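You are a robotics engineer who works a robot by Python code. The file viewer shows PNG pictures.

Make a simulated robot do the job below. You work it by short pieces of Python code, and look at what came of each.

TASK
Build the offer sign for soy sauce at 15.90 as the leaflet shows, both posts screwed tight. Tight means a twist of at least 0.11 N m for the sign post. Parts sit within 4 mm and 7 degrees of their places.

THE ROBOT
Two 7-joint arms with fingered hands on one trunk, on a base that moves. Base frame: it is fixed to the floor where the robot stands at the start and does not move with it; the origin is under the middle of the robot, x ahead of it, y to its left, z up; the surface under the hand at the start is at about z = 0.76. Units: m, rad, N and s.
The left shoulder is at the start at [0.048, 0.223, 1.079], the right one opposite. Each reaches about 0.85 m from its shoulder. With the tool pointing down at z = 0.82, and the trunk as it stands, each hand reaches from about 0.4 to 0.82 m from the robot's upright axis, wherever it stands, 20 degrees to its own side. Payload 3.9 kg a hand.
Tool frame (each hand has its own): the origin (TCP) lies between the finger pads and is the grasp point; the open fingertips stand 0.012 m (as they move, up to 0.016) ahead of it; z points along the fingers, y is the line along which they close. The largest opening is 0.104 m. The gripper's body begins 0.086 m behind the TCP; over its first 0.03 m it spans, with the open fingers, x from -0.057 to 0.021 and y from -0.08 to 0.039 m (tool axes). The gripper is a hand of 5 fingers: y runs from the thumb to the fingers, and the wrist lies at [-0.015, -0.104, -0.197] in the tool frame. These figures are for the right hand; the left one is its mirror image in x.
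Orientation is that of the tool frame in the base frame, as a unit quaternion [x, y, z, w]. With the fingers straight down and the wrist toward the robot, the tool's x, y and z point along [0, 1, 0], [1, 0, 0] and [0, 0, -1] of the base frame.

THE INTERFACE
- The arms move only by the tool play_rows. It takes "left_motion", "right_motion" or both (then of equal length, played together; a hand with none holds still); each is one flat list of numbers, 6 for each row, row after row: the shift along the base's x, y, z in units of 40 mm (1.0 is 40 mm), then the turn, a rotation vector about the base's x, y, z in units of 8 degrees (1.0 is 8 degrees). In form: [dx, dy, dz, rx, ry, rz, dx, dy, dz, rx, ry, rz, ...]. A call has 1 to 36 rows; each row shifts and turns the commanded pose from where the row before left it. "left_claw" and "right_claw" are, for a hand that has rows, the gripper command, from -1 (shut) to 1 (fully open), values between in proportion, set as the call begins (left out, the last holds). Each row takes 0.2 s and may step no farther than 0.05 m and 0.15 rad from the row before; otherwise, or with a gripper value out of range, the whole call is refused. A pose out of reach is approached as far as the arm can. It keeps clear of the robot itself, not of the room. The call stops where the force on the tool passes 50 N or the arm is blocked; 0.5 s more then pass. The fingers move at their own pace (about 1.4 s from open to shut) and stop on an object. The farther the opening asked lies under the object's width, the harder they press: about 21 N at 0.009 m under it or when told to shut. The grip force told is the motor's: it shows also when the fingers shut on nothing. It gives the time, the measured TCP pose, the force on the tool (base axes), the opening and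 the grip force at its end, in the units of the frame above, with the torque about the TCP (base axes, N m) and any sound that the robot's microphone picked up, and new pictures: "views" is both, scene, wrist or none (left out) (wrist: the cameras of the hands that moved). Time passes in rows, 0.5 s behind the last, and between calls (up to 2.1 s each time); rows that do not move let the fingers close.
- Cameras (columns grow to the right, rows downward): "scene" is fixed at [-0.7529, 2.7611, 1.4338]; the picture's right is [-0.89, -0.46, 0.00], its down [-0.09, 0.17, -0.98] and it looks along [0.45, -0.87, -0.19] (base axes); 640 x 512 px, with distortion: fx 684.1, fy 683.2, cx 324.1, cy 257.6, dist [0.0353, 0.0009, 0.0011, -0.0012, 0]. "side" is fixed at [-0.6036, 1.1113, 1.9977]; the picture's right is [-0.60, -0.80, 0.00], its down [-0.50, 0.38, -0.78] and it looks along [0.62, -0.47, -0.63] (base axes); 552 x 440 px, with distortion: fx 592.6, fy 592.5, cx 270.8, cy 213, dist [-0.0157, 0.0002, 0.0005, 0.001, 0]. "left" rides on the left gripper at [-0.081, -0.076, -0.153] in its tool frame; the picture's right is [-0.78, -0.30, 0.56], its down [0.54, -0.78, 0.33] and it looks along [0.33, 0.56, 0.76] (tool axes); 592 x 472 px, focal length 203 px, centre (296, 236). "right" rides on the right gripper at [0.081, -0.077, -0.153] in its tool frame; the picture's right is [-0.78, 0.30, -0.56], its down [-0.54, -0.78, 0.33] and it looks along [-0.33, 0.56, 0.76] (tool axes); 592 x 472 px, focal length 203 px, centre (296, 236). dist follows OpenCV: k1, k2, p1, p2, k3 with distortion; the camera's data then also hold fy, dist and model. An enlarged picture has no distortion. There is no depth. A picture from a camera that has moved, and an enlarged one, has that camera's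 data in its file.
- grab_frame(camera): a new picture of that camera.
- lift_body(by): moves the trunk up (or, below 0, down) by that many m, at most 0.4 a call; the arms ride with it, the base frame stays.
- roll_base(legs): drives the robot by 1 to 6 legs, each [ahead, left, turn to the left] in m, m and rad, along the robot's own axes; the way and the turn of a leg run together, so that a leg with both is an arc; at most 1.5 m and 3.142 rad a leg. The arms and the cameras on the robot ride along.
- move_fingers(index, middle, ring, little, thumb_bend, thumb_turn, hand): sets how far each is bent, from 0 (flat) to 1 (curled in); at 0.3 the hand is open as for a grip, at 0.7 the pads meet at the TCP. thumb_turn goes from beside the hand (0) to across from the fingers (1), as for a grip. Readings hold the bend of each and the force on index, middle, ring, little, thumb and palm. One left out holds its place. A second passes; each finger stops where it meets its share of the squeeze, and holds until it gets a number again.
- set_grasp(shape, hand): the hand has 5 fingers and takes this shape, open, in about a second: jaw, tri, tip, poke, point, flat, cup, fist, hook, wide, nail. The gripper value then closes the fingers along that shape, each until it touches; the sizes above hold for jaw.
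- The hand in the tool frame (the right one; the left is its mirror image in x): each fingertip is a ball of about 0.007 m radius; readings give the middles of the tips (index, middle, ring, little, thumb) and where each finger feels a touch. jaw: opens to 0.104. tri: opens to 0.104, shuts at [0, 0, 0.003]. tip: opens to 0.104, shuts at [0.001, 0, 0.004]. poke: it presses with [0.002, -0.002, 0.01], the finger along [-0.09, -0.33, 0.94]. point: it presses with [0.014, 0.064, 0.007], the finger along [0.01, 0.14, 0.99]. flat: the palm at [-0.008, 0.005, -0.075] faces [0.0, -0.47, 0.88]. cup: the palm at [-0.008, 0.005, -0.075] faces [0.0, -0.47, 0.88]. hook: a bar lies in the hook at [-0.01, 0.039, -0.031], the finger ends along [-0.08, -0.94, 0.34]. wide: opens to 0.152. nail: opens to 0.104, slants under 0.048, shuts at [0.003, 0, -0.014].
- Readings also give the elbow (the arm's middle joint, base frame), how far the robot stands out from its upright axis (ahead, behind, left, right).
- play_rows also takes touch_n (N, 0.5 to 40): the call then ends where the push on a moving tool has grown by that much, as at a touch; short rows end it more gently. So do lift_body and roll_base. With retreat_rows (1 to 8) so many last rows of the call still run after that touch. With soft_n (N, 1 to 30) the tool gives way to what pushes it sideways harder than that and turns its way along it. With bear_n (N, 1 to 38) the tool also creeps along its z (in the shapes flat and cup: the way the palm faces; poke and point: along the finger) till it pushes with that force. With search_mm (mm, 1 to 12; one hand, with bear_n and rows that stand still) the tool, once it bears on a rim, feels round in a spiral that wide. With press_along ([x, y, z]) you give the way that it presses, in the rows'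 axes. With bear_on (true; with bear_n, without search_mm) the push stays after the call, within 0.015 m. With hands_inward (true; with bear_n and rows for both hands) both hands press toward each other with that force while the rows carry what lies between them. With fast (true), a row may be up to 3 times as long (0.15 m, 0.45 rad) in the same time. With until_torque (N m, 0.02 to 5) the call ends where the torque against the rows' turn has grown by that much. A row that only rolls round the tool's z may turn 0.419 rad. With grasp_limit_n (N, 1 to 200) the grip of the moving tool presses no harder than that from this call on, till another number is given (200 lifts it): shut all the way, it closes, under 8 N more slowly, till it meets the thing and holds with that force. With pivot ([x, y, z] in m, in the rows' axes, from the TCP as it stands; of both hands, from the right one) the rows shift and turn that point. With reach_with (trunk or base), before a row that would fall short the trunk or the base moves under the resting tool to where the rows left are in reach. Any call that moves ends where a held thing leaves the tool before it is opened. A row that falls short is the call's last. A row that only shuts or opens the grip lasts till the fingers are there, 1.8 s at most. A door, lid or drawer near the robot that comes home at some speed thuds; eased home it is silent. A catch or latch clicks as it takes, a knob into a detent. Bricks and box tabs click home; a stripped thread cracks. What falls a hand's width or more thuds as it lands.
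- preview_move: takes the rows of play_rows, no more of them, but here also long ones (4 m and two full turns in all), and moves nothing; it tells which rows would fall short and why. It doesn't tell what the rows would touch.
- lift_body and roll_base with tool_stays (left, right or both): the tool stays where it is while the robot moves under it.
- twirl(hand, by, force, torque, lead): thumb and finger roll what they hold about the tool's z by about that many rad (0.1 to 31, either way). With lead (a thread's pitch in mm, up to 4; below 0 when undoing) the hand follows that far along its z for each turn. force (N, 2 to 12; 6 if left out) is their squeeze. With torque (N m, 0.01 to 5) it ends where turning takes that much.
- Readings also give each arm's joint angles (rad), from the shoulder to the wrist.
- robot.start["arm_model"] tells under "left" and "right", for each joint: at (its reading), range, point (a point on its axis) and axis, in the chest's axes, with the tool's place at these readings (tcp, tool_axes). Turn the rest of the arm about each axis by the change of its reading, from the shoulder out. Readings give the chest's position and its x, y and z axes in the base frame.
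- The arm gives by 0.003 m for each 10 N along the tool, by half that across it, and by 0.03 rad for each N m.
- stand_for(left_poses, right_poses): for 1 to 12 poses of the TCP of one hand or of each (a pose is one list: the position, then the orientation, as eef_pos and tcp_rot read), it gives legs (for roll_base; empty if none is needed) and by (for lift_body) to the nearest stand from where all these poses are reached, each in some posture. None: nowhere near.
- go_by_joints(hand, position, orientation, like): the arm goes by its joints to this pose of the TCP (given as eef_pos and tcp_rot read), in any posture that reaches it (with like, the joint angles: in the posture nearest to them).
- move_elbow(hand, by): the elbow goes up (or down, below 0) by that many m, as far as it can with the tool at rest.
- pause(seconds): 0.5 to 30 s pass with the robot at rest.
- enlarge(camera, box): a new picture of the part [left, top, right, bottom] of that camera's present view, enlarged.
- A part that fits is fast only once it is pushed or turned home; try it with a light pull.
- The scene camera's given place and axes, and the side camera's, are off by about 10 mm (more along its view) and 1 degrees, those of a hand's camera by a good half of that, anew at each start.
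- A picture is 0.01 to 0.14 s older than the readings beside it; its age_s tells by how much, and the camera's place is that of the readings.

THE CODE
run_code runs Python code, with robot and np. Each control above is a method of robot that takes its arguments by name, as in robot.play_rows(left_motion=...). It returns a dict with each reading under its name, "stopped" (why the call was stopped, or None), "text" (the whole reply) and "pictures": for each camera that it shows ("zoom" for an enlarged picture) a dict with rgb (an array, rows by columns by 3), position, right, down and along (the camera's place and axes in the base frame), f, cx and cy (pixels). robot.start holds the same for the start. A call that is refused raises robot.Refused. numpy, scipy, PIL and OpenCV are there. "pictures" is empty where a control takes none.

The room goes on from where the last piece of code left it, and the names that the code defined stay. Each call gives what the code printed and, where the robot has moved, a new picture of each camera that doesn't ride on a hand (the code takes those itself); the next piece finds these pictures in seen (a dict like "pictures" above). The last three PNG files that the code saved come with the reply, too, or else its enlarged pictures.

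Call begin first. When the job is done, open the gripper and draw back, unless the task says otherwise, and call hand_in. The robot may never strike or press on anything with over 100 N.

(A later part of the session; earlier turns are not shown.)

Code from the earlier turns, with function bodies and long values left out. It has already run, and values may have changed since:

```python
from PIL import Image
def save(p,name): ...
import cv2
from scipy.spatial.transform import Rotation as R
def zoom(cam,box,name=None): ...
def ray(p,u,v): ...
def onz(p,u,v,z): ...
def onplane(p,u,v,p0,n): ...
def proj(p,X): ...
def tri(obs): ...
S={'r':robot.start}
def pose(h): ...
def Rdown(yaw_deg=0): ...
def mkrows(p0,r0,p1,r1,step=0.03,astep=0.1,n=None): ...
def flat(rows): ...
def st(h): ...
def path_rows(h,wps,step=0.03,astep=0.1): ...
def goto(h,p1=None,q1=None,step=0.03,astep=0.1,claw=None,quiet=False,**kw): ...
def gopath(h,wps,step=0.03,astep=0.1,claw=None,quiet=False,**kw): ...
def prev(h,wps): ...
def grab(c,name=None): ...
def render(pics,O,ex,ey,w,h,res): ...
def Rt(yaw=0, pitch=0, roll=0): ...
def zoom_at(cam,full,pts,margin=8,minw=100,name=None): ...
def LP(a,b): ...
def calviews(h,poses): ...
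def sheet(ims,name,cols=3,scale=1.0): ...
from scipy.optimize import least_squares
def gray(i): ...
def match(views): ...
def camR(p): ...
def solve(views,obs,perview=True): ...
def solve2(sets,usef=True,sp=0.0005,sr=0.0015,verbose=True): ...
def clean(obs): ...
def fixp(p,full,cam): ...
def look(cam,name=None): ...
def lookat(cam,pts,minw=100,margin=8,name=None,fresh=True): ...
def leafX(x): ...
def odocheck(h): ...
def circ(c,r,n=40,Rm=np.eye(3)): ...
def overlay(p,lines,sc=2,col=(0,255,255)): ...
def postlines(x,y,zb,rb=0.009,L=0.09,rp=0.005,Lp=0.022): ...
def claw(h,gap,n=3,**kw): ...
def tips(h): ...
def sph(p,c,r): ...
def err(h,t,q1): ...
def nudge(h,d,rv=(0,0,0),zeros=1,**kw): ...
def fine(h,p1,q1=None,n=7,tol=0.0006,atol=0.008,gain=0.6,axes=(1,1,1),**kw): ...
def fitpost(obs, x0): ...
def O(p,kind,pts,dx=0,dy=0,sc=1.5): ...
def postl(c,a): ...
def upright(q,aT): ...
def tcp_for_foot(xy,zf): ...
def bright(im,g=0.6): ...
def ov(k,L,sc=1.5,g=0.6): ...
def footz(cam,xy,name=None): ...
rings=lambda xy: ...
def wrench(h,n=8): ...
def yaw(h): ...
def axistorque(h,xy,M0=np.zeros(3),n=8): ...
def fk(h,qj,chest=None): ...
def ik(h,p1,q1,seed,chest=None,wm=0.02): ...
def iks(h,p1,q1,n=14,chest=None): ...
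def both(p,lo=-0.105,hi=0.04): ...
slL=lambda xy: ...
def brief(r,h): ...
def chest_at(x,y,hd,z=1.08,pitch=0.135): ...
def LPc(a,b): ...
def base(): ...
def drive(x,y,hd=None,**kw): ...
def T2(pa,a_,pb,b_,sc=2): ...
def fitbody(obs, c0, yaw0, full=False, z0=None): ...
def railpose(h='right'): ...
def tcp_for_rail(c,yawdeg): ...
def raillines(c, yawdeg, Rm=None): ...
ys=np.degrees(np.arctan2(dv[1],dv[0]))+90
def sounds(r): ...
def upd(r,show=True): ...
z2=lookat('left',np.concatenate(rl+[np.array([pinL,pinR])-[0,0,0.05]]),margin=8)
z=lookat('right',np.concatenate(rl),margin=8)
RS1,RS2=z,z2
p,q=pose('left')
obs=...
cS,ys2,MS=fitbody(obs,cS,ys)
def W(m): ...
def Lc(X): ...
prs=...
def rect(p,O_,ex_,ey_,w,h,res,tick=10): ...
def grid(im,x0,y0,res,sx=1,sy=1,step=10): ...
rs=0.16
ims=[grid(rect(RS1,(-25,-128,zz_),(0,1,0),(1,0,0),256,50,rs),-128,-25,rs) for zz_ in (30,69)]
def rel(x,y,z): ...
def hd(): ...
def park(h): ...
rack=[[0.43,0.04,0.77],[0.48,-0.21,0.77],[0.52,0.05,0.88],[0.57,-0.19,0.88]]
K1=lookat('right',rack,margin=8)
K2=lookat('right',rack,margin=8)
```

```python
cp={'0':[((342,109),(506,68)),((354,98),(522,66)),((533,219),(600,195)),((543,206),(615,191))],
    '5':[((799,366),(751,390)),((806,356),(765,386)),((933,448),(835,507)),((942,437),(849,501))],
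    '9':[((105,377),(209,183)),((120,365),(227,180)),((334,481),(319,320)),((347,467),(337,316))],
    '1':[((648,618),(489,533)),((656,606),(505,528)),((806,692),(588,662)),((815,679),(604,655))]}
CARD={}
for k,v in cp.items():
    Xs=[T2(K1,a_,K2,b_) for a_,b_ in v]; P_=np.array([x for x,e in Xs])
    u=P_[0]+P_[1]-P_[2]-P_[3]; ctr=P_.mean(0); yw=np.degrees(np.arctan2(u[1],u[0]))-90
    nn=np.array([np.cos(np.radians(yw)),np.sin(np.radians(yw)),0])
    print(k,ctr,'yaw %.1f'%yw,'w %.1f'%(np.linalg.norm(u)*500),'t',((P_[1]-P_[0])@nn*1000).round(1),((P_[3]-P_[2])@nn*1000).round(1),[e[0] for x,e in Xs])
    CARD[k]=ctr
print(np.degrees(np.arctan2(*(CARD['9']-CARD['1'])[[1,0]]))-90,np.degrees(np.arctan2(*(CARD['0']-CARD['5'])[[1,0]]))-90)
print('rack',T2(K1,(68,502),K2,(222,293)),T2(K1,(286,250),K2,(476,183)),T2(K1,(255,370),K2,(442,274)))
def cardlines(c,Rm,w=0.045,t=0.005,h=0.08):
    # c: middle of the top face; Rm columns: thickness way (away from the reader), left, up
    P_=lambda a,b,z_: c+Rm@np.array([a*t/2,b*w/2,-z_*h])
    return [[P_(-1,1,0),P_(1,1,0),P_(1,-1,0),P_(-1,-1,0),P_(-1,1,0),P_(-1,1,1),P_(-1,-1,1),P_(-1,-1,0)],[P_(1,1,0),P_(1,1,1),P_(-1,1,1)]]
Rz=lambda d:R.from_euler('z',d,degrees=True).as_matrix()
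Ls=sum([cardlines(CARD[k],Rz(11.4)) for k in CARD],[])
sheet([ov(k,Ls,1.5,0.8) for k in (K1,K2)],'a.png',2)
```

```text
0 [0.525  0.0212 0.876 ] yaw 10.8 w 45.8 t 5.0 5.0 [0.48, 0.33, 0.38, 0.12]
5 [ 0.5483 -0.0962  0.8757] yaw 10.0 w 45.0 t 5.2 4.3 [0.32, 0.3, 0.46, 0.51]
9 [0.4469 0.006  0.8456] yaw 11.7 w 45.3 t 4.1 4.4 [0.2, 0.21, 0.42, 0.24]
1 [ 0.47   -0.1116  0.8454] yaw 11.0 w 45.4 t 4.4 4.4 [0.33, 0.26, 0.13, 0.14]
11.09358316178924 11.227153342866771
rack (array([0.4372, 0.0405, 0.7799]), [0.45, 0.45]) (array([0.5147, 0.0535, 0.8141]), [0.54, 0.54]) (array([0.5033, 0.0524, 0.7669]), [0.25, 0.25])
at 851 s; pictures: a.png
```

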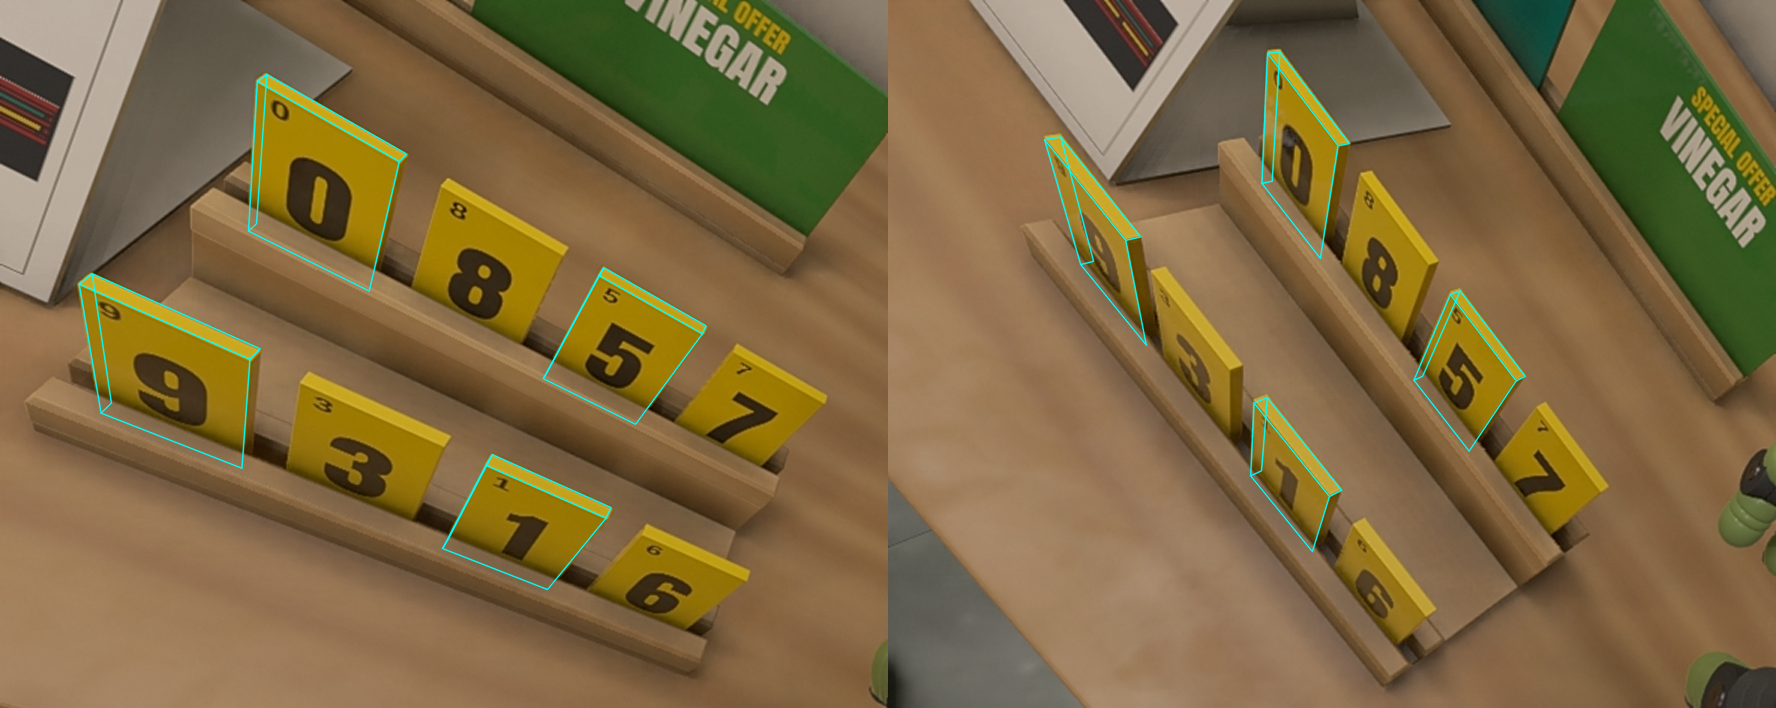

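```python
YC=11.2
def card_pts(c): return [c+[0,0.04,0.015],c+[0,-0.04,0.015],c+[0,0.04,-0.09],c+[0,-0.04,-0.09]]
def card_approach(k):
    c=CARD[k]; q=Rt(YC); t=c+[0,0,-0.008]
    claw('right',0.026,n=2)
    goto('right',t+[0,0,0.07],q,step=0.02,quiet=True)
    goto('right',t+[0,0,0.03],q,step=0.008,quiet=True,touch_n=3); fine('right',t+[0,0,0.03],q,n=4)
    upd(robot.pause(seconds=0.7))
    z=lookat('right',card_pts(c),margin=15)
    Image.fromarray(ov(z,cardlines(c,Rz(YC)),1.5,0.8)).save('a.png')
card_approach('1')
```

```text
right pos [ 0.5195 -0.241   0.989 ] z [ 0.002  0.004 -1.   ] y [0.819 0.573 0.004] F [-0.8, -0.7, 0.7] M [0.01, 0.02, 0.03] gap 0.0248 gf 0.1 ff [0.0, 0.0, 0.1, 0.0, 0.0, 0.1]
fine 3 (array([ 0.4,  0. , -0.2]), array([-0.3,  2.8, -2.9]))
at 859 s; pictures: scene, side, a.png
```

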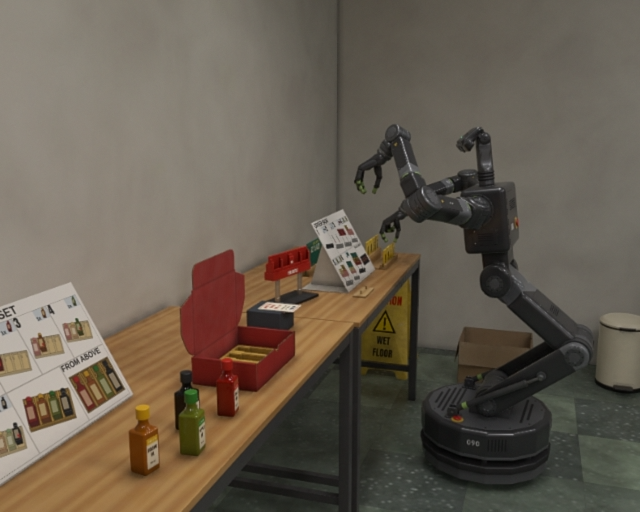

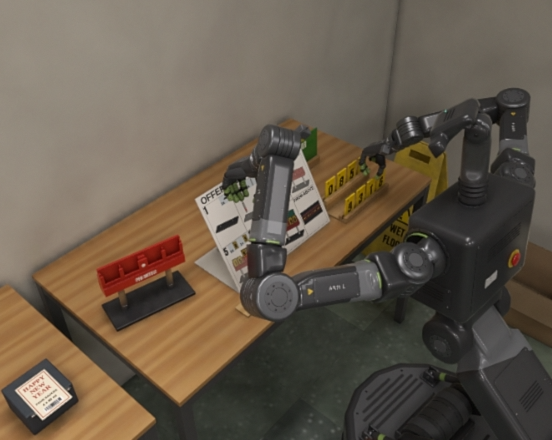

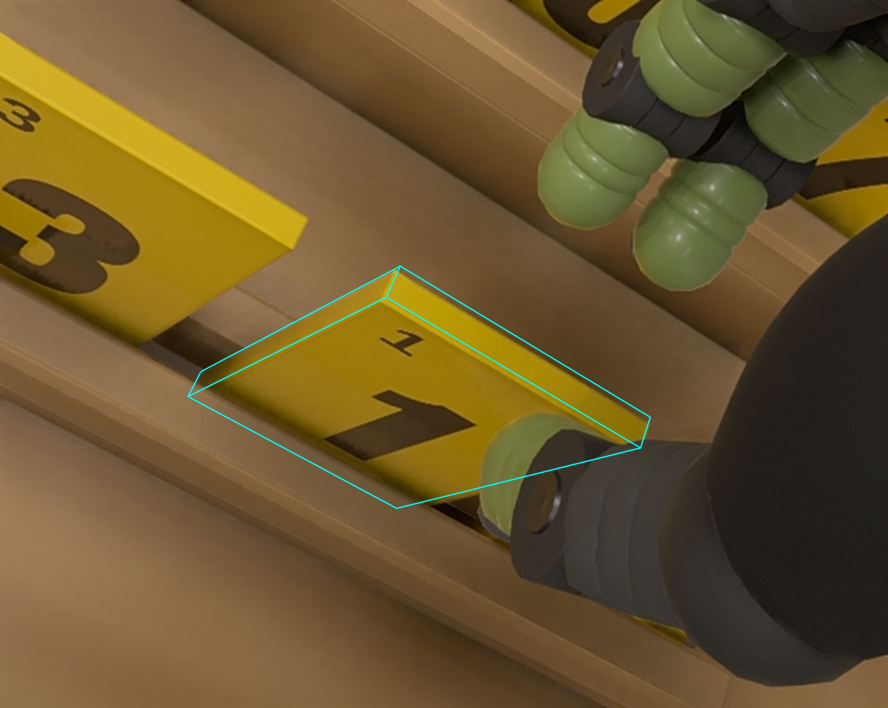

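```python
cardT=None
def cardpose(h='right'):
    p,q=pose(h); return p+q.apply(cardT[0]),(q*cardT[1]).as_matrix()
def card_grip(k,F=8):
    global cardT
    c=CARD[k]; q=Rt(YC); t=c+[0,0,-0.008]+q.apply([0,0.0003,0])
    goto('right',t,q,step=0.005,quiet=True,touch_n=3); fine('right',t,q,n=5)
    claw('right',0.012,n=2,grasp_limit_n=4)
    claw('right',0.0,n=1,grasp_limit_n=4); claw('right',0.0,n=3,grasp_limit_n=F)
    print(S['r']['right_fingertips'],S['r'].get('right_touch'))
    p,q=pose('right'); cardT=(q.inv().apply(c-p),q.inv()*R.from_matrix(Rz(YC)))
    goto('right',p+[0,0,0.024],None,step=0.004,touch_n=4)
    goto('right',p+[0,0,0.125],None,step=0.012)
    r=upd(robot.pause(seconds=0.7)); print(r['right_mean force'],r['right_fingertips'],r.get('right_touch'))
    c,M=cardpose(); z=lookat('right',card_pts(c),margin=15)
    Image.fromarray(ov(z,cardlines(c,M),1.5,0.8)).save('a.png'); return z
z=card_grip('1')
```

```text
fine 4 (array([1.9, 1.3, 0.2]), array([-0.3,  2.8, -1.3]))
right pos [ 0.4722 -0.1102  0.8377] z [-0.003 -0.    -1.   ] y [ 0.981  0.193 -0.003] F [-0.5, 0.4, 0.0] M [0.0, -0.01, -0.02] gap 0.0113 gf 0.1 ff [0.1, 0.0, 0.1, 0.0, 0.0, 0.0]
right pos [ 0.4722 -0.1103  0.8376] z [-0.003 -0.    -1.   ] y [ 0.981  0.193 -0.003] F [0.2, 0.0, 0.5] M [0.02, 0.03, 0.0] gap 0.0001 gf 3.8 ff [3.1, 1.9, 0.0, 0.1, 4.9, 0.0]
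right pos [ 0.4722 -0.1104  0.8375] z [-0.003 -0.    -1.   ] y [ 0.982  0.191 -0.003] F [0.1, 0.5, 0.4] M [0.01, 0.02, -0.01] gap 0.0001 gf 7.6 ff [4.6, 3.8, 0.0, 0.0, 8.5, 0.0]
[[0.0093, 0.0073, 0.0037], [-0.0086, 0.0081, 0.0044], [-0.0249, -0.0058, -0.0638], [-0.0358, -0.0073, -0.0695], [-0.0001, -0.0091, 0.0037]] [[0.0089, 0.0019, 0.004], [-0.0078, 0.0035, 0.0043], None, None, [-0.0006, -0.0018, 0.0037]]
right pos [ 0.4712 -0.1115  0.8604] z [-0.003 -0.    -1.   ] y [ 0.981  0.193 -0.003] F [0.9, 0.0, 0.0] M [0.03, 0.02, -0.04] gap 0.0001 gf 8.1 ff [4.7, 4.2, 0.1, 0.0, 8.9, 0.0]
right pos [ 0.4703 -0.1105  0.9634] z [-0.003 -0.    -1.   ] y [ 0.981  0.193 -0.003] F [0.4, 0.8, -0.8] M [0.0, 0.01, 0.01] gap 0.0001 gf 8.3 ff [4.7, 4.2, 0.0, 0.0, 8.9, 0.0]
[-0.18, -0.1, -0.41] [[0.0093, 0.0073, 0.0037], [-0.0086, 0.0081, 0.0044], [-0.0252, -0.0041, -0.0648], [-0.0365, -0.0052, -0.07], [-0.0001, -0.0091, 0.0037]] [[0.0094, 0.0013, 0.0037], [-0.0088, 0.0033, 0.0038], None, None, [0.0006, -0.0027, 0.0034]]
at 872 s; pictures: scene, side, a.png
```

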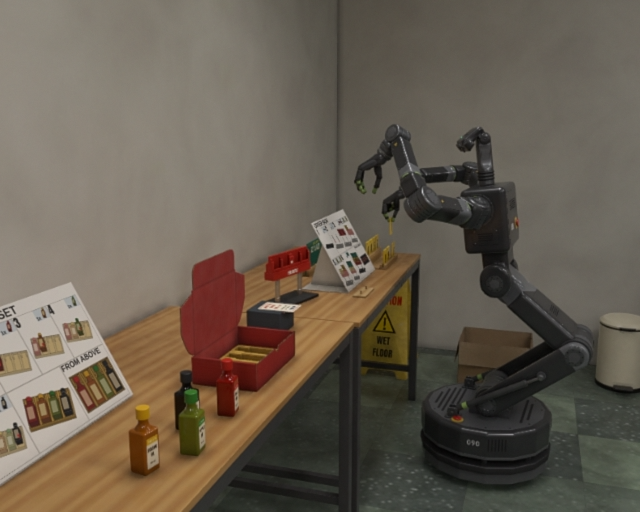

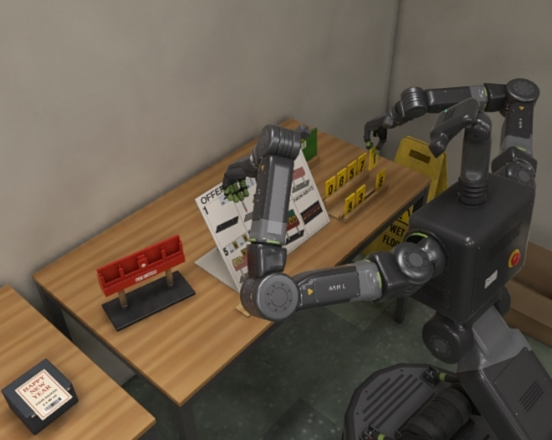

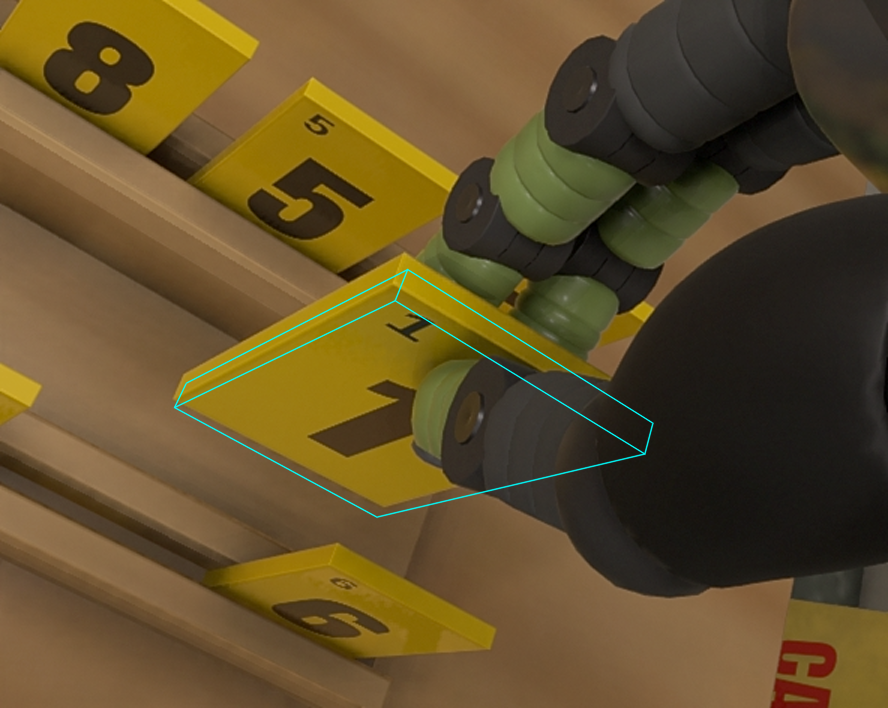

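```python
YS=ys2-180
POCK=[-86.7,-33.5,34.9,88.0]; NS=6.9
def tcp_for_card(cbot,Rm=None,h=0.08):
    Rm=Rz(YS) if Rm is None else Rm
    q=R.from_matrix(Rm)*cardT[1].inv(); return np.array(cbot)+Rm@[0,0,h]-q.apply(cardT[0]),q
def to_sign():
    p,q=pose('right'); goto('right',rel(0.42,-0.25,1.13),Rt(hd()),step=0.02,quiet=True)
    drive(-0.13,0.68,-3)
    gopath('left',[([0.38,0.97,1.08],Rt(-20,25)),([0.41,0.94,0.965],Rt(-32,42))],step=0.02,touch_n=None) if False else gopath('left',[([0.38,0.97,1.08],Rt(-20,25)),([0.41,0.94,0.965],Rt(-32,42))],step=0.02)
def signlines():
    Ls=[[(19.3,-116.5,0),(19.3,116.5,0),(19.3,116.5,29),(19.3,-116.5,29),(19.3,-116.5,0)],[(3.2,-116.2,82),(3.2,117.4,82)]]
    for a_,b_ in((-116.2,-107.7),(-65.5,-54.6),(-12.4,14),(56,67),(109,117.4)): Ls.append([(15,a_,30),(15,a_,66.3),(15,b_,66.3),(15,b_,30)])
    return [[W(m) for m in L] for L in Ls]
def card_views(i,sc=2):
    upd(robot.pause(seconds=0.7)); c,M=cardpose()
    pts=card_pts(c)+[W((15,POCK[i]-35,55)),W((15,POCK[i]+35,55))]
    z=lookat('right',pts,margin=6); z2=lookat('left',pts,margin=6)
    Ls=cardlines(c,M)+signlines()
    Image.fromarray(ov(z,Ls,sc,0.7)).save('a.png'); Image.fromarray(ov(z2,Ls,sc,0.7)).save('b.png')
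    print('card bottom local',Lc(c+M@[0,0,-0.08]),'rot',np.degrees(R.from_matrix(M@Rz(YS).T).as_rotvec()).round(2)); return z,z2
def card_hover(i):
    t,q=tcp_for_card(W((NS,POCK[i],100)))
    gopath('right',[([0.38,0.62,1.13],q),(t+[-0.02,0,0.06],q)],step=0.02,quiet=True)
    goto('right',t,q,step=0.01,touch_n=3,quiet=True); fine('right',t,q,n=4)
    return card_views(i)
to_sign(); z,z2=card_hover(0)
```

```text
base [-0.1354  0.6907 -0.053 ] [0.473, 0.415, 0.6, 0.57]
left pos [0.408  0.9388 0.9649] z [ 0.571 -0.357 -0.739] y [ 0.627 -0.392  0.673] F [0.1, -0.4, 0.7] M [-0.01, 0.0, -0.01] gap 0.0225 gf 0.0 ff [0.0, 0.0, 0.0, 0.1, 0.0, 0.0]
fine 3 (array([-0.3, -0.5, -1.9]), array([ 2.6,  2.8, -0.2]))
card bottom local [  7.4 -86.2  98.1] rot [ 0.15  0.16 -0.01]
at 894 s; pictures: scene, side, a.png, b.png
```

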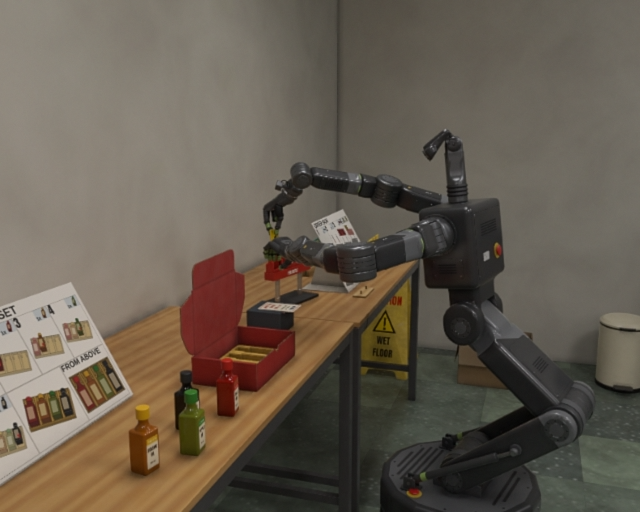

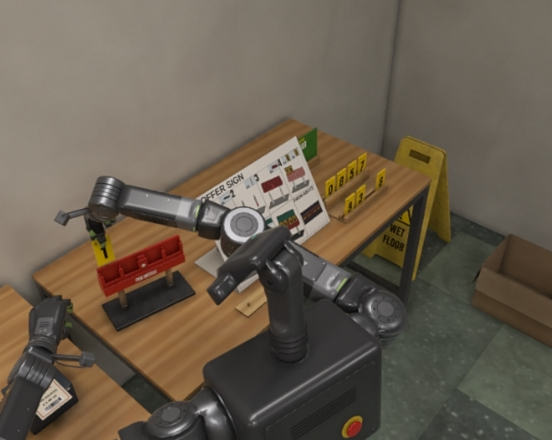

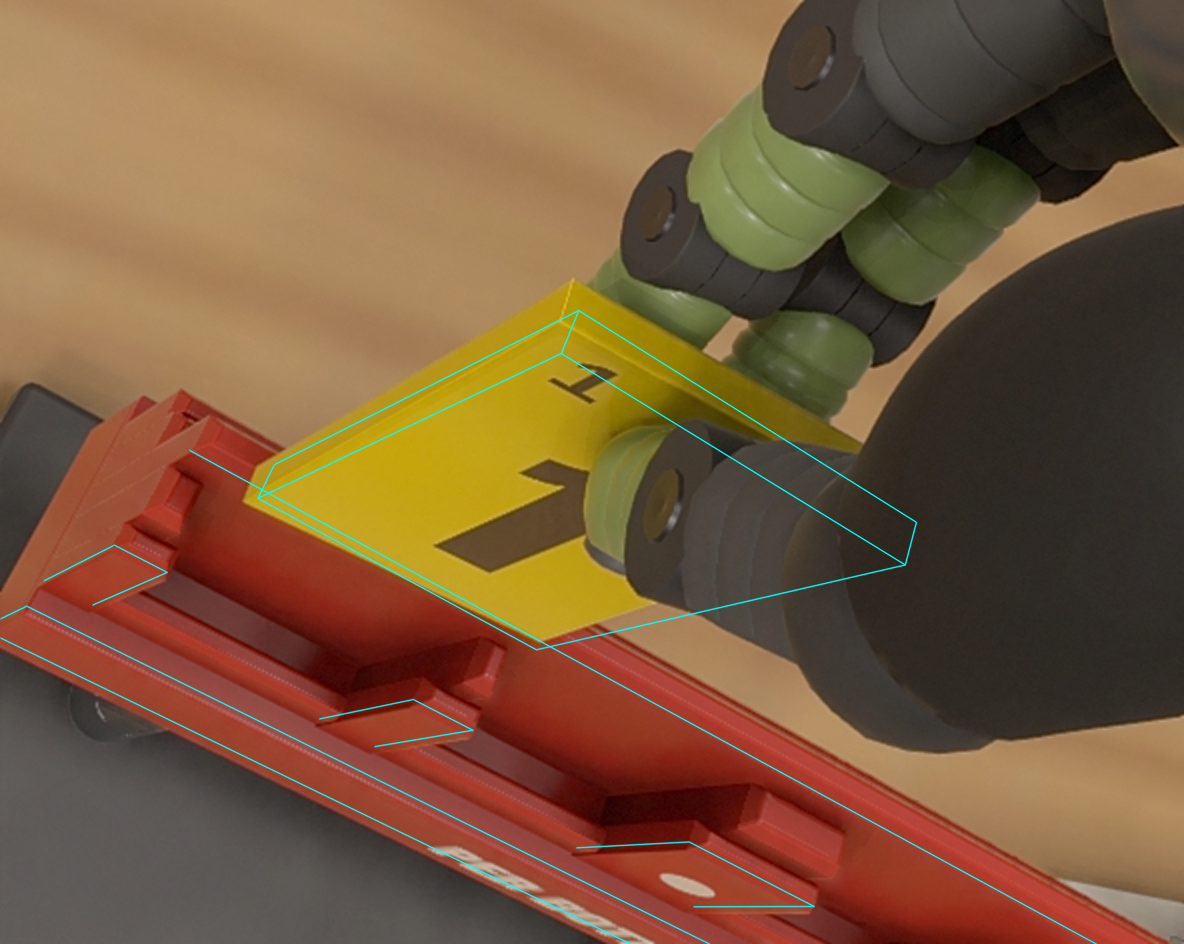

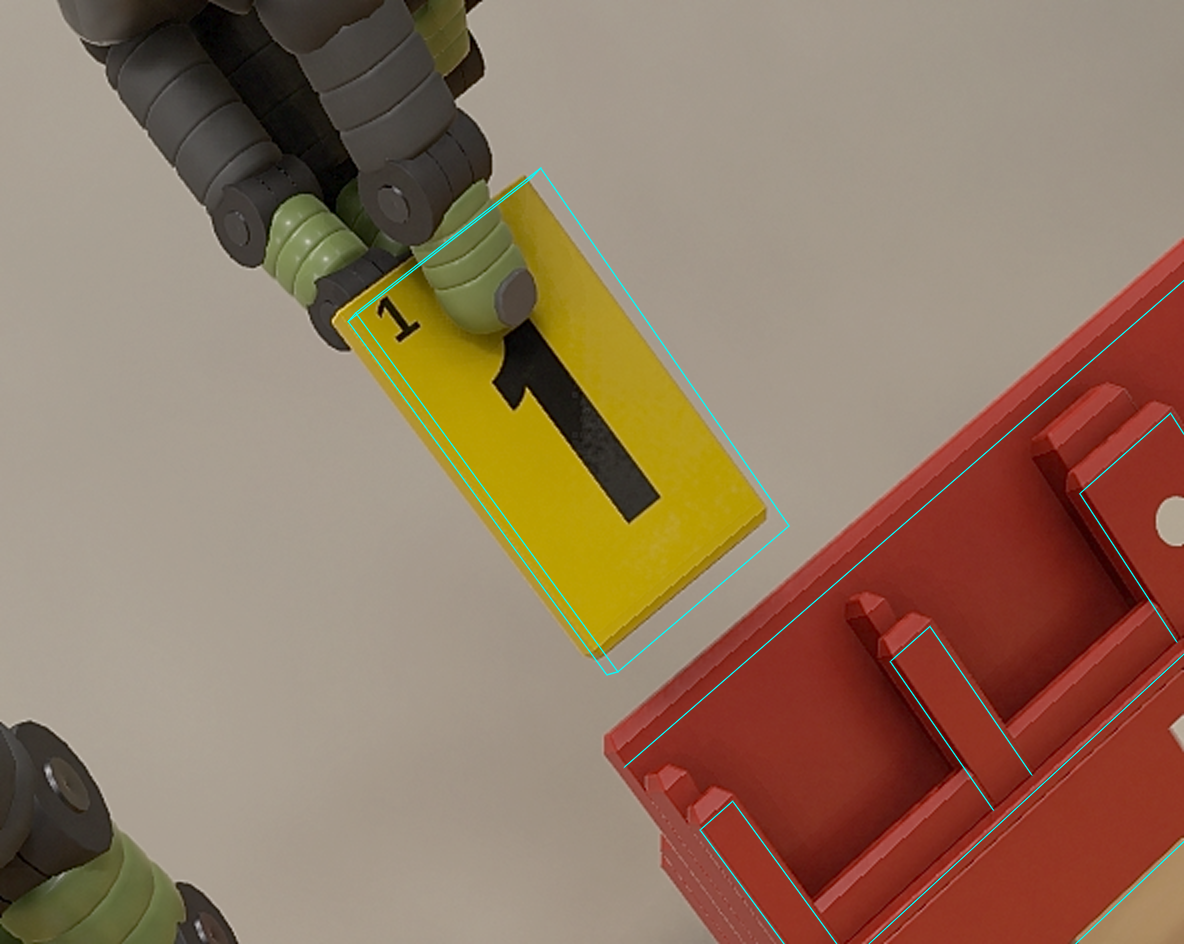

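```python
CH=0.078
def fitcard(obs,w=45.2,h=None,t=5.):
    # obs: (pic,(a,b,k),u,v) a: -1 front/1 back, b: 1 left/-1 right, k: 0 top/1 lower corner; pictures at 2x
    global cardT
    c0,M0=cardpose()
    def f(x):
        c=c0+x[:3]; M=R.from_rotvec(x[3:6]).as_matrix()@M0; hh=x[6] if h is None else h; out=[]
        for p,(a,b,k),u,v in obs:
            X=c+M@np.array([a*t/2000,b*w/2000,-k*hh]); o,d=ray(p,(u+.5)/2-.5,(v+.5)/2-.5); out+=list(np.cross(X-o,d)*1000)
        return np.array(out+[1e-3*x[6]])
    s=least_squares(f,[0,0,0,0,0,0,0.076],x_scale=0.001,loss='soft_l1',f_scale=0.4)
    c=c0+s.x[:3]; M=R.from_rotvec(s.x[3:6]).as_matrix()@M0
    p,q=pose('right'); cardT=(q.inv().apply(c-p),q.inv()*R.from_matrix(M))
    print('res',np.linalg.norm(s.fun[:-1].reshape(-1,3),axis=1).round(1),'h',s.x[6],'shift mm',(s.x[:3]*1000).round(1),'rot deg',np.degrees(s.x[3:6]).round(2),'in tool',cardT[0])
def CO(p,d,shift=(0,0)): 
    key={'fTL':(-1,1,0),'bTL':(1,1,0),'fTR':(-1,-1,0),'bTR':(1,-1,0),'fBL':(-1,1,1),'fBR':(-1,-1,1),'bBL':(1,1,1),'bBR':(1,-1,1)}
    return [(p,key[k],u-shift[0],v-shift[1]) for k,(u,v) in d.items()]
fitcard(CO(z,dict(bTL=(574,279),fTL=(558,320),fBL=(244,500),fBR=(541,641),bBL=(256,467)),(-2,5))+CO(z2,dict(fTL=(341,313),bTL=(333,318),fTR=(525,177),fBL=(594,652),fBR=(766,508)),(-3,-3)))
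c,M=cardpose(); sheet([ov(k,cardlines(c,M,h=0.0765),1.5,0.7) for k in (z,z2)],'a.png',2)
```

```text
res [0.5 0.7 0.5 0.6 0.7 0.3 1.1 0.5 0.1 0.6] h 0.07587143554788037 shift mm [3.9 1.1 0.4] rot deg [1.18 3.63 2.88] in tool [ 0.0005  0.0014 -0.0083]
at 894 s; pictures: a.png
```

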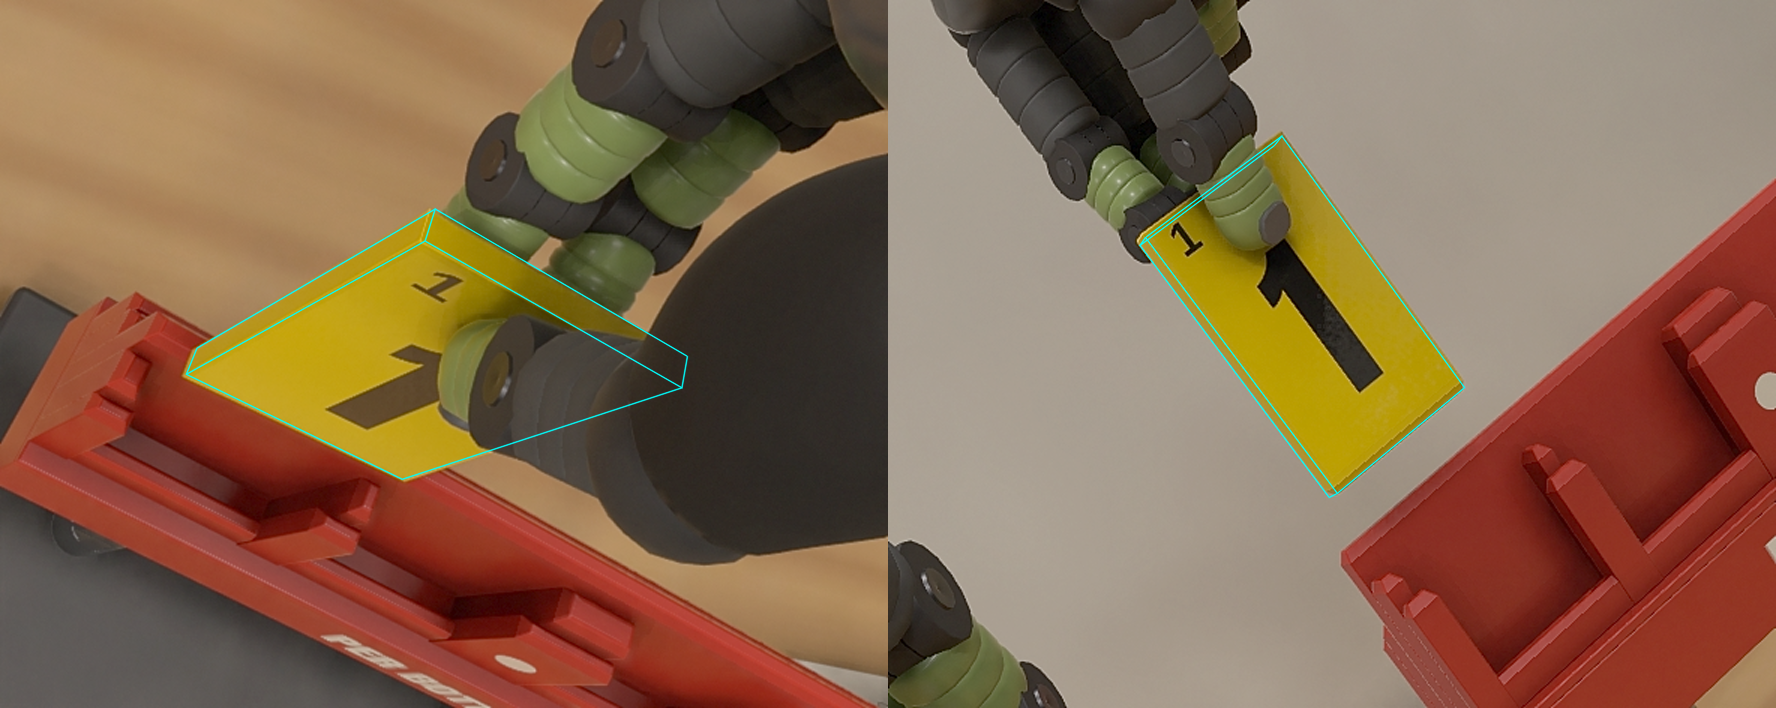

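```python
def card_to(i,zb,n=NS,ds=0,step=0.004,nf=5,touch=2.5):
    t,q=tcp_for_card(W((n,POCK[i]+ds,zb)),h=CH)
    r=goto('right',t,q,step=step,astep=0.02,touch_n=touch,quiet=True)
    if not r['stopped']: fine('right',t,q,n=nf,touch_n=touch)
    return r
def card_views(i,sc=2):
    upd(robot.pause(seconds=0.7)); c,M=cardpose(); st('right')
    pts=card_pts(c)+[W((15,POCK[i]-35,55)),W((15,POCK[i]+35,55))]
    z=lookat('right',pts,margin=6); z2=lookat('left',pts,margin=6)
    Ls=cardlines(c,M,h=0.076)+signlines()
    Image.fromarray(ov(z,Ls,sc,0.7)).save('a.png'); Image.fromarray(ov(z2,Ls,sc,0.7)).save('b.png')
    print('card bottom local',Lc(c+M@[0,0,-CH]),'rot',np.degrees(R.from_matrix(M@Rz(YS).T).as_rotvec()).round(2)); return z,z2
card_to(0,95,nf=3); card_to(0,80); z,z2=card_views(0)
```

```text
fine 2 (array([ 0.5, -1.1,  1.4]), array([2.6, 3.2, 4.6]))
fine 2 (array([-0.2,  0.2, -0.4]), array([2.5, 0.4, 3.3]))
right pos [0.5216 0.7857 1.0119] z [ 0.06  -0.019 -0.998] y [ 0.992 -0.107  0.062] F [-0.2, 0.1, -0.7] M [0.02, -0.02, -0.01] gap 0.0001 gf 7.5 ff [4.5, 3.8, 0.0, 0.0, 8.2, 0.0]
card bottom local [  7.  -86.6  79.2] rot [0.14 0.02 0.19]
at 902 s; pictures: scene, side, a.png, b.png
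```

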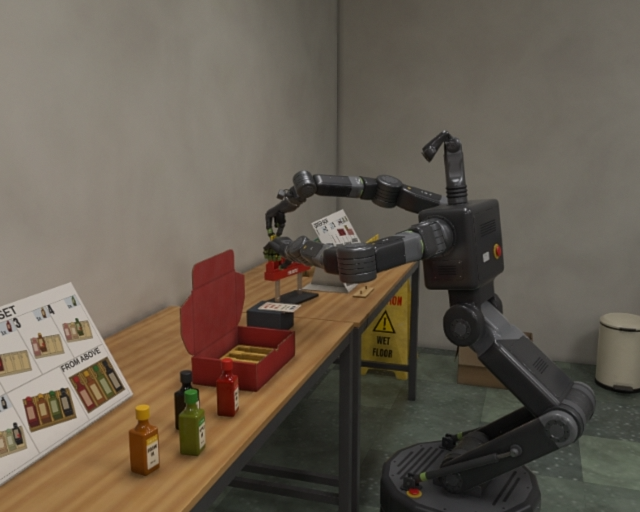

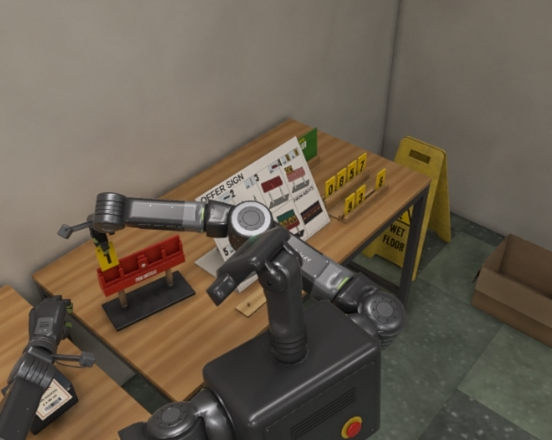

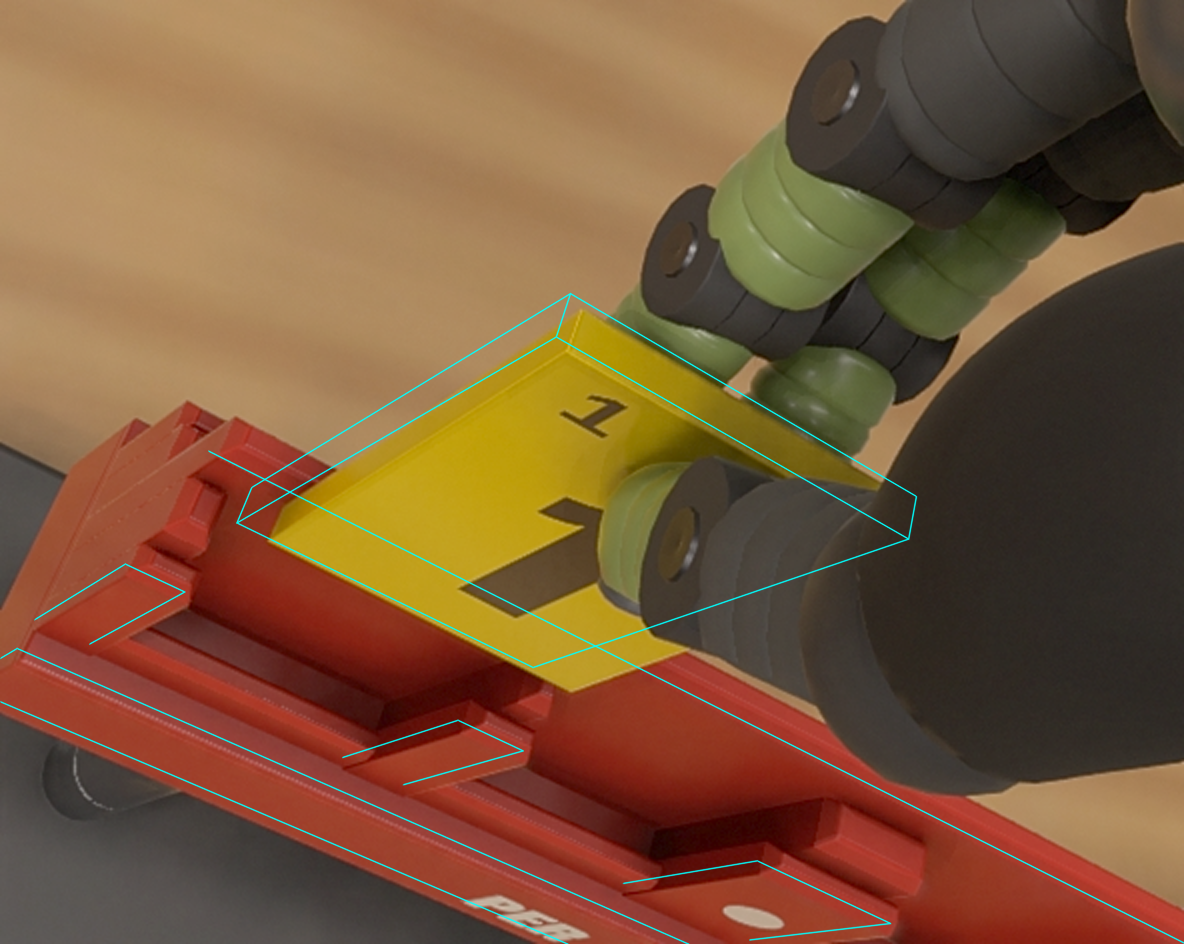

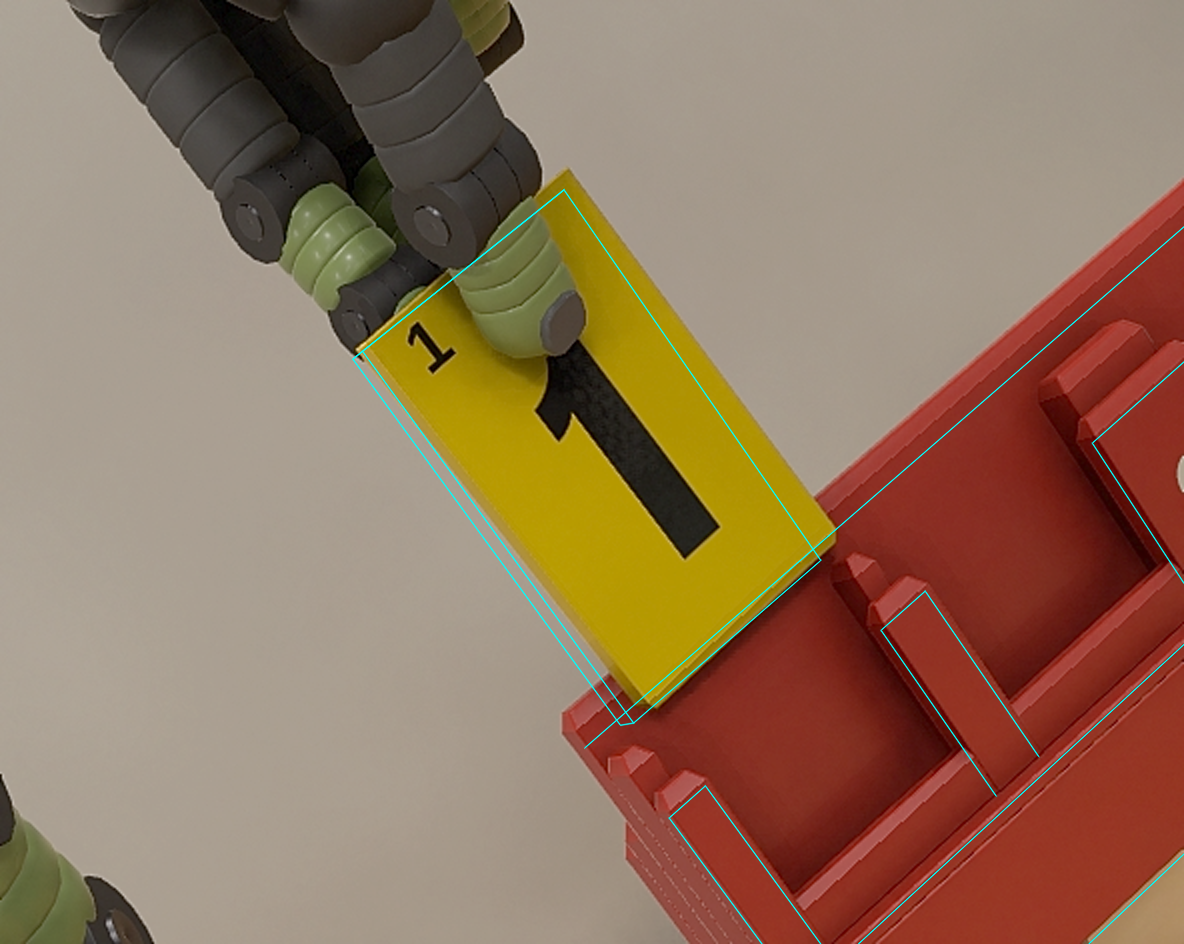

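```python
fitcard(CO(z,dict(bTL=(582,310),fTL=(567,351),fBL=(269,541),fBR=(572,692),bBL=(283,507)),(3,8))+CO(z2,dict(fTL=(366,346),bTL=(357,349),fTR=(569,169),fBL=(650,703),fBR=(835,532)),(-3,-4)),h=0.076)
c,M=cardpose(); print('card bottom local',Lc(c+M@[0,0,-CH]),'rot',np.degrees(R.from_matrix(M@Rz(YS).T).as_rotvec()).round(2))
card_to(0,80); z,z2=card_views(0)
```

```text
res [0.1 0.2 0.3 0.6 0.5 0.3 0.4 0.5 0.3 0.2] h -1.1479437019748901e-41 shift mm [-0.8 -1.4  0.5] rot deg [-2.38 -0.38 -1.81] in tool [-0.001   0.0007 -0.0088]
card bottom local [  7.1 -81.9  79.7] rot [-2.24 -0.35 -1.62]
fine 4 (array([0.3, 0.6, 0.8]), array([-0.1, -2.4, -1.7]))
right pos [0.5228 0.7884 1.013 ] z [ 0.055  0.023 -0.998] y [ 0.995 -0.08   0.053] F [0.9, 1.1, -0.2] M [-0.01, -0.02, -0.01] gap 0.0001 gf 7.6 ff [4.5, 3.5, 0.0, 0.0, 8.1, 0.0]
card bottom local [  6.5 -87.5  80.7] rot [ 0.08 -0.06  0.07]
at 906 s; pictures: scene, side, a.png, b.png
```

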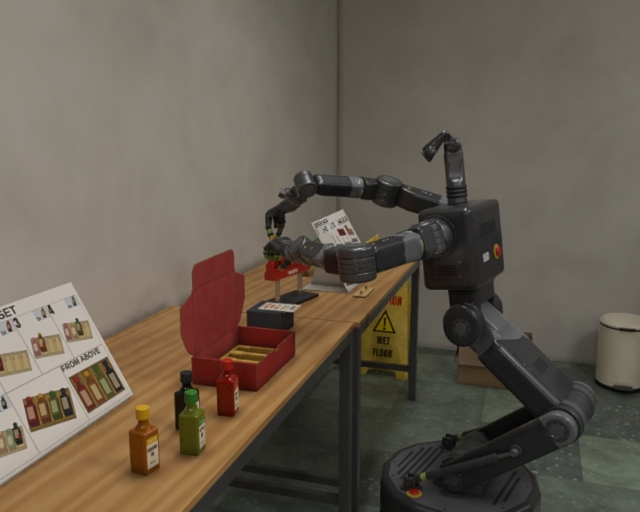

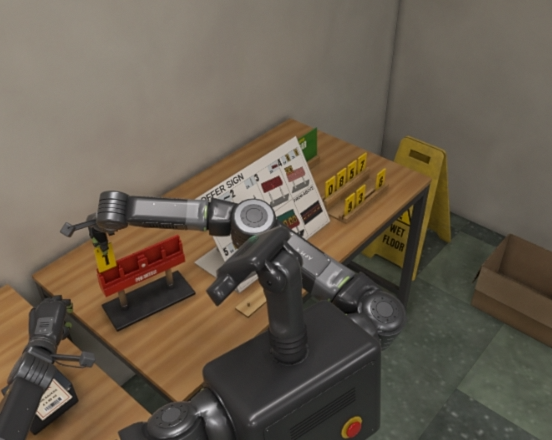

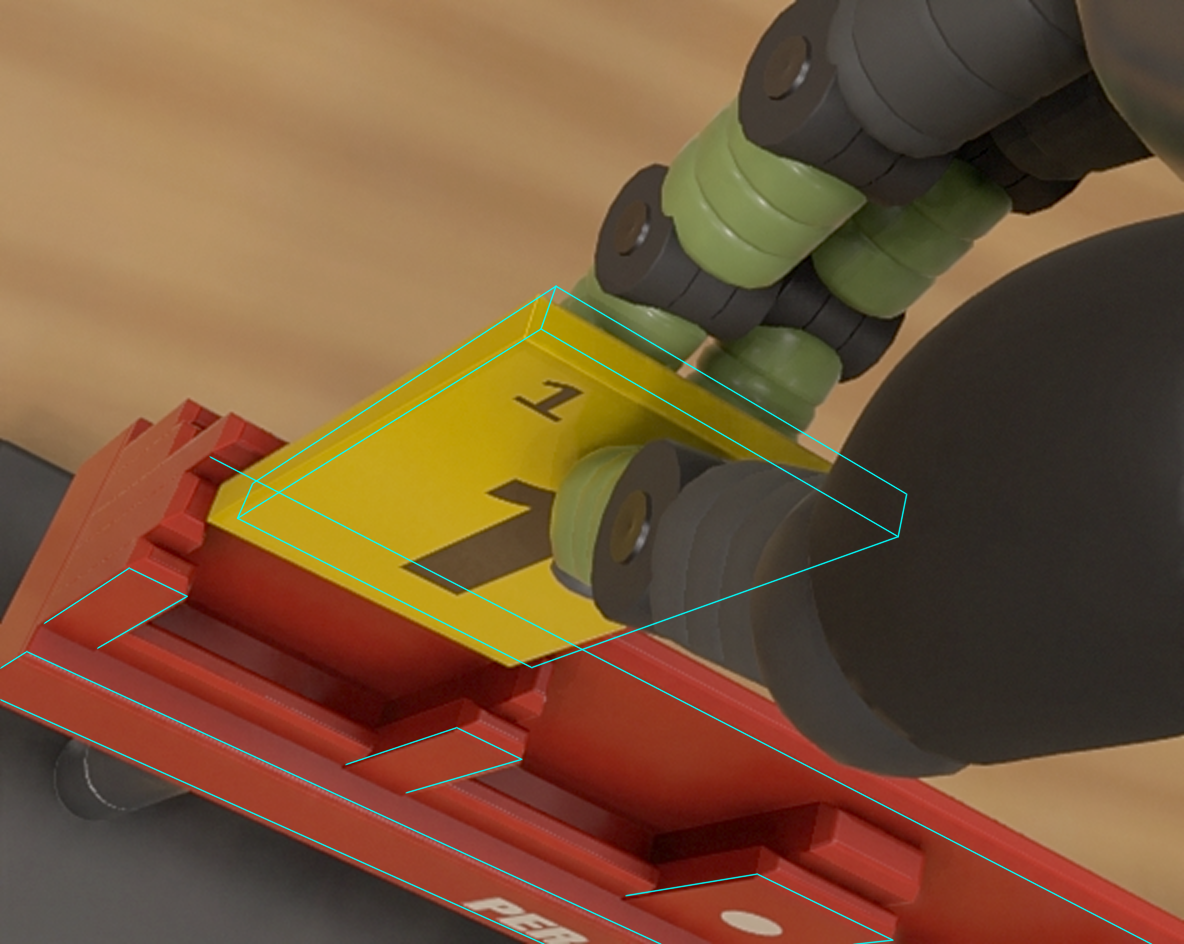

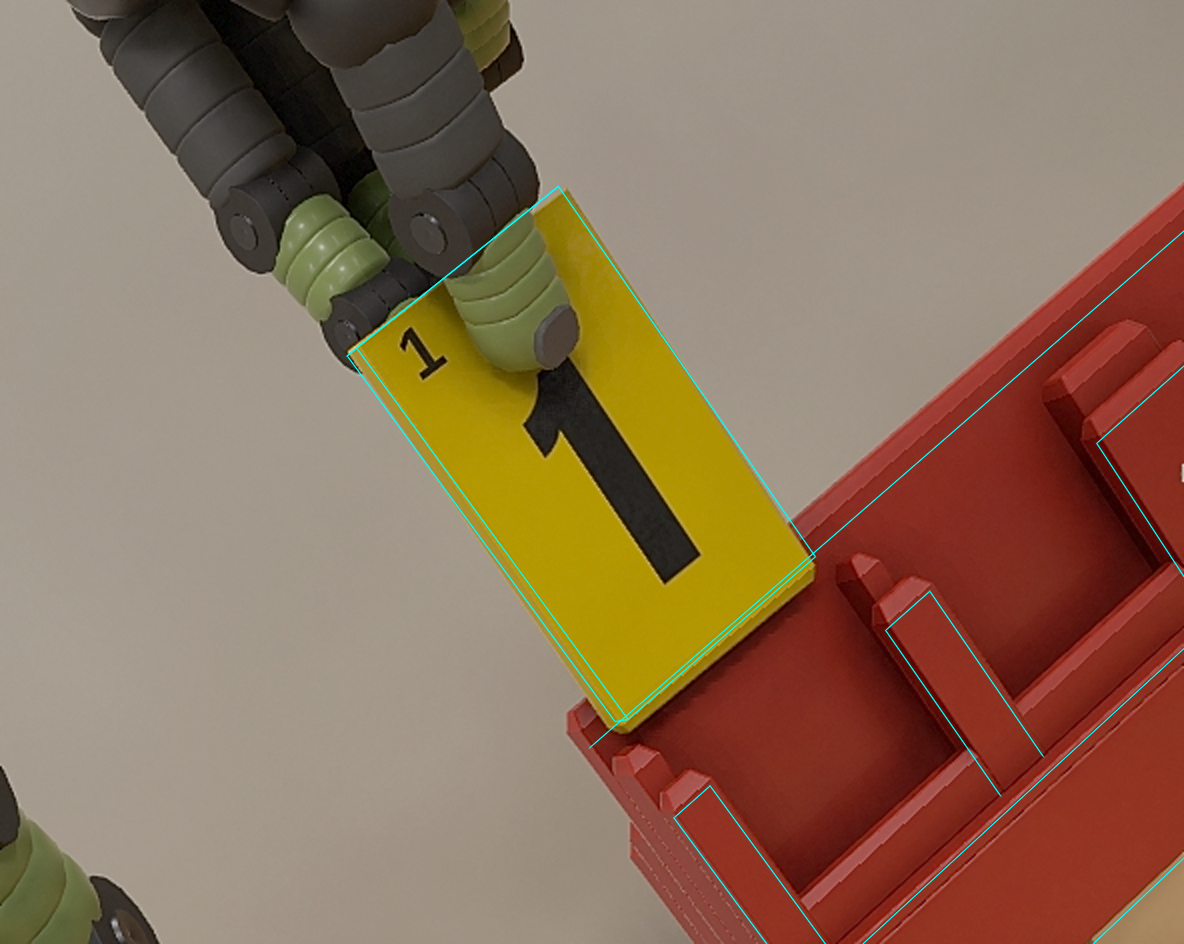

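```python
card_to(0,79,ds=1.8,n=6.4,nf=3)
p,q=pose('right')
r=goto('right',p+[0,0,-0.02],None,step=0.002,touch_n=2.5)
z,z2=card_views(0)
```

```text
fine 2 (array([-0.1, -0.4, -0.9]), array([ 1.2, -3.9,  1.2]))
right pos [0.5229 0.7859 0.9918] z [ 0.058  0.023 -0.998] y [ 0.995 -0.08   0.056] F [-0.1, 0.3, -0.7] M [0.02, 0.02, 0.02] gap 0.0001 gf 7.9 ff [4.7, 3.4, 0.0, 0.0, 8.3, 0.0]
right pos [0.5229 0.7858 0.9921] z [ 0.058  0.023 -0.998] y [ 0.995 -0.083  0.055] F [-0.6, 0.4, -0.1] M [0.01, -0.02, 0.02] gap 0.0001 gf 7.7 ff [4.7, 3.5, 0.0, 0.0, 8.3, 0.0]
card bottom local [  6.1 -84.9  59.8] rot [ 0.07 -0.22 -0.09]
at 912 s; pictures: scene, side, a.png, b.png
```

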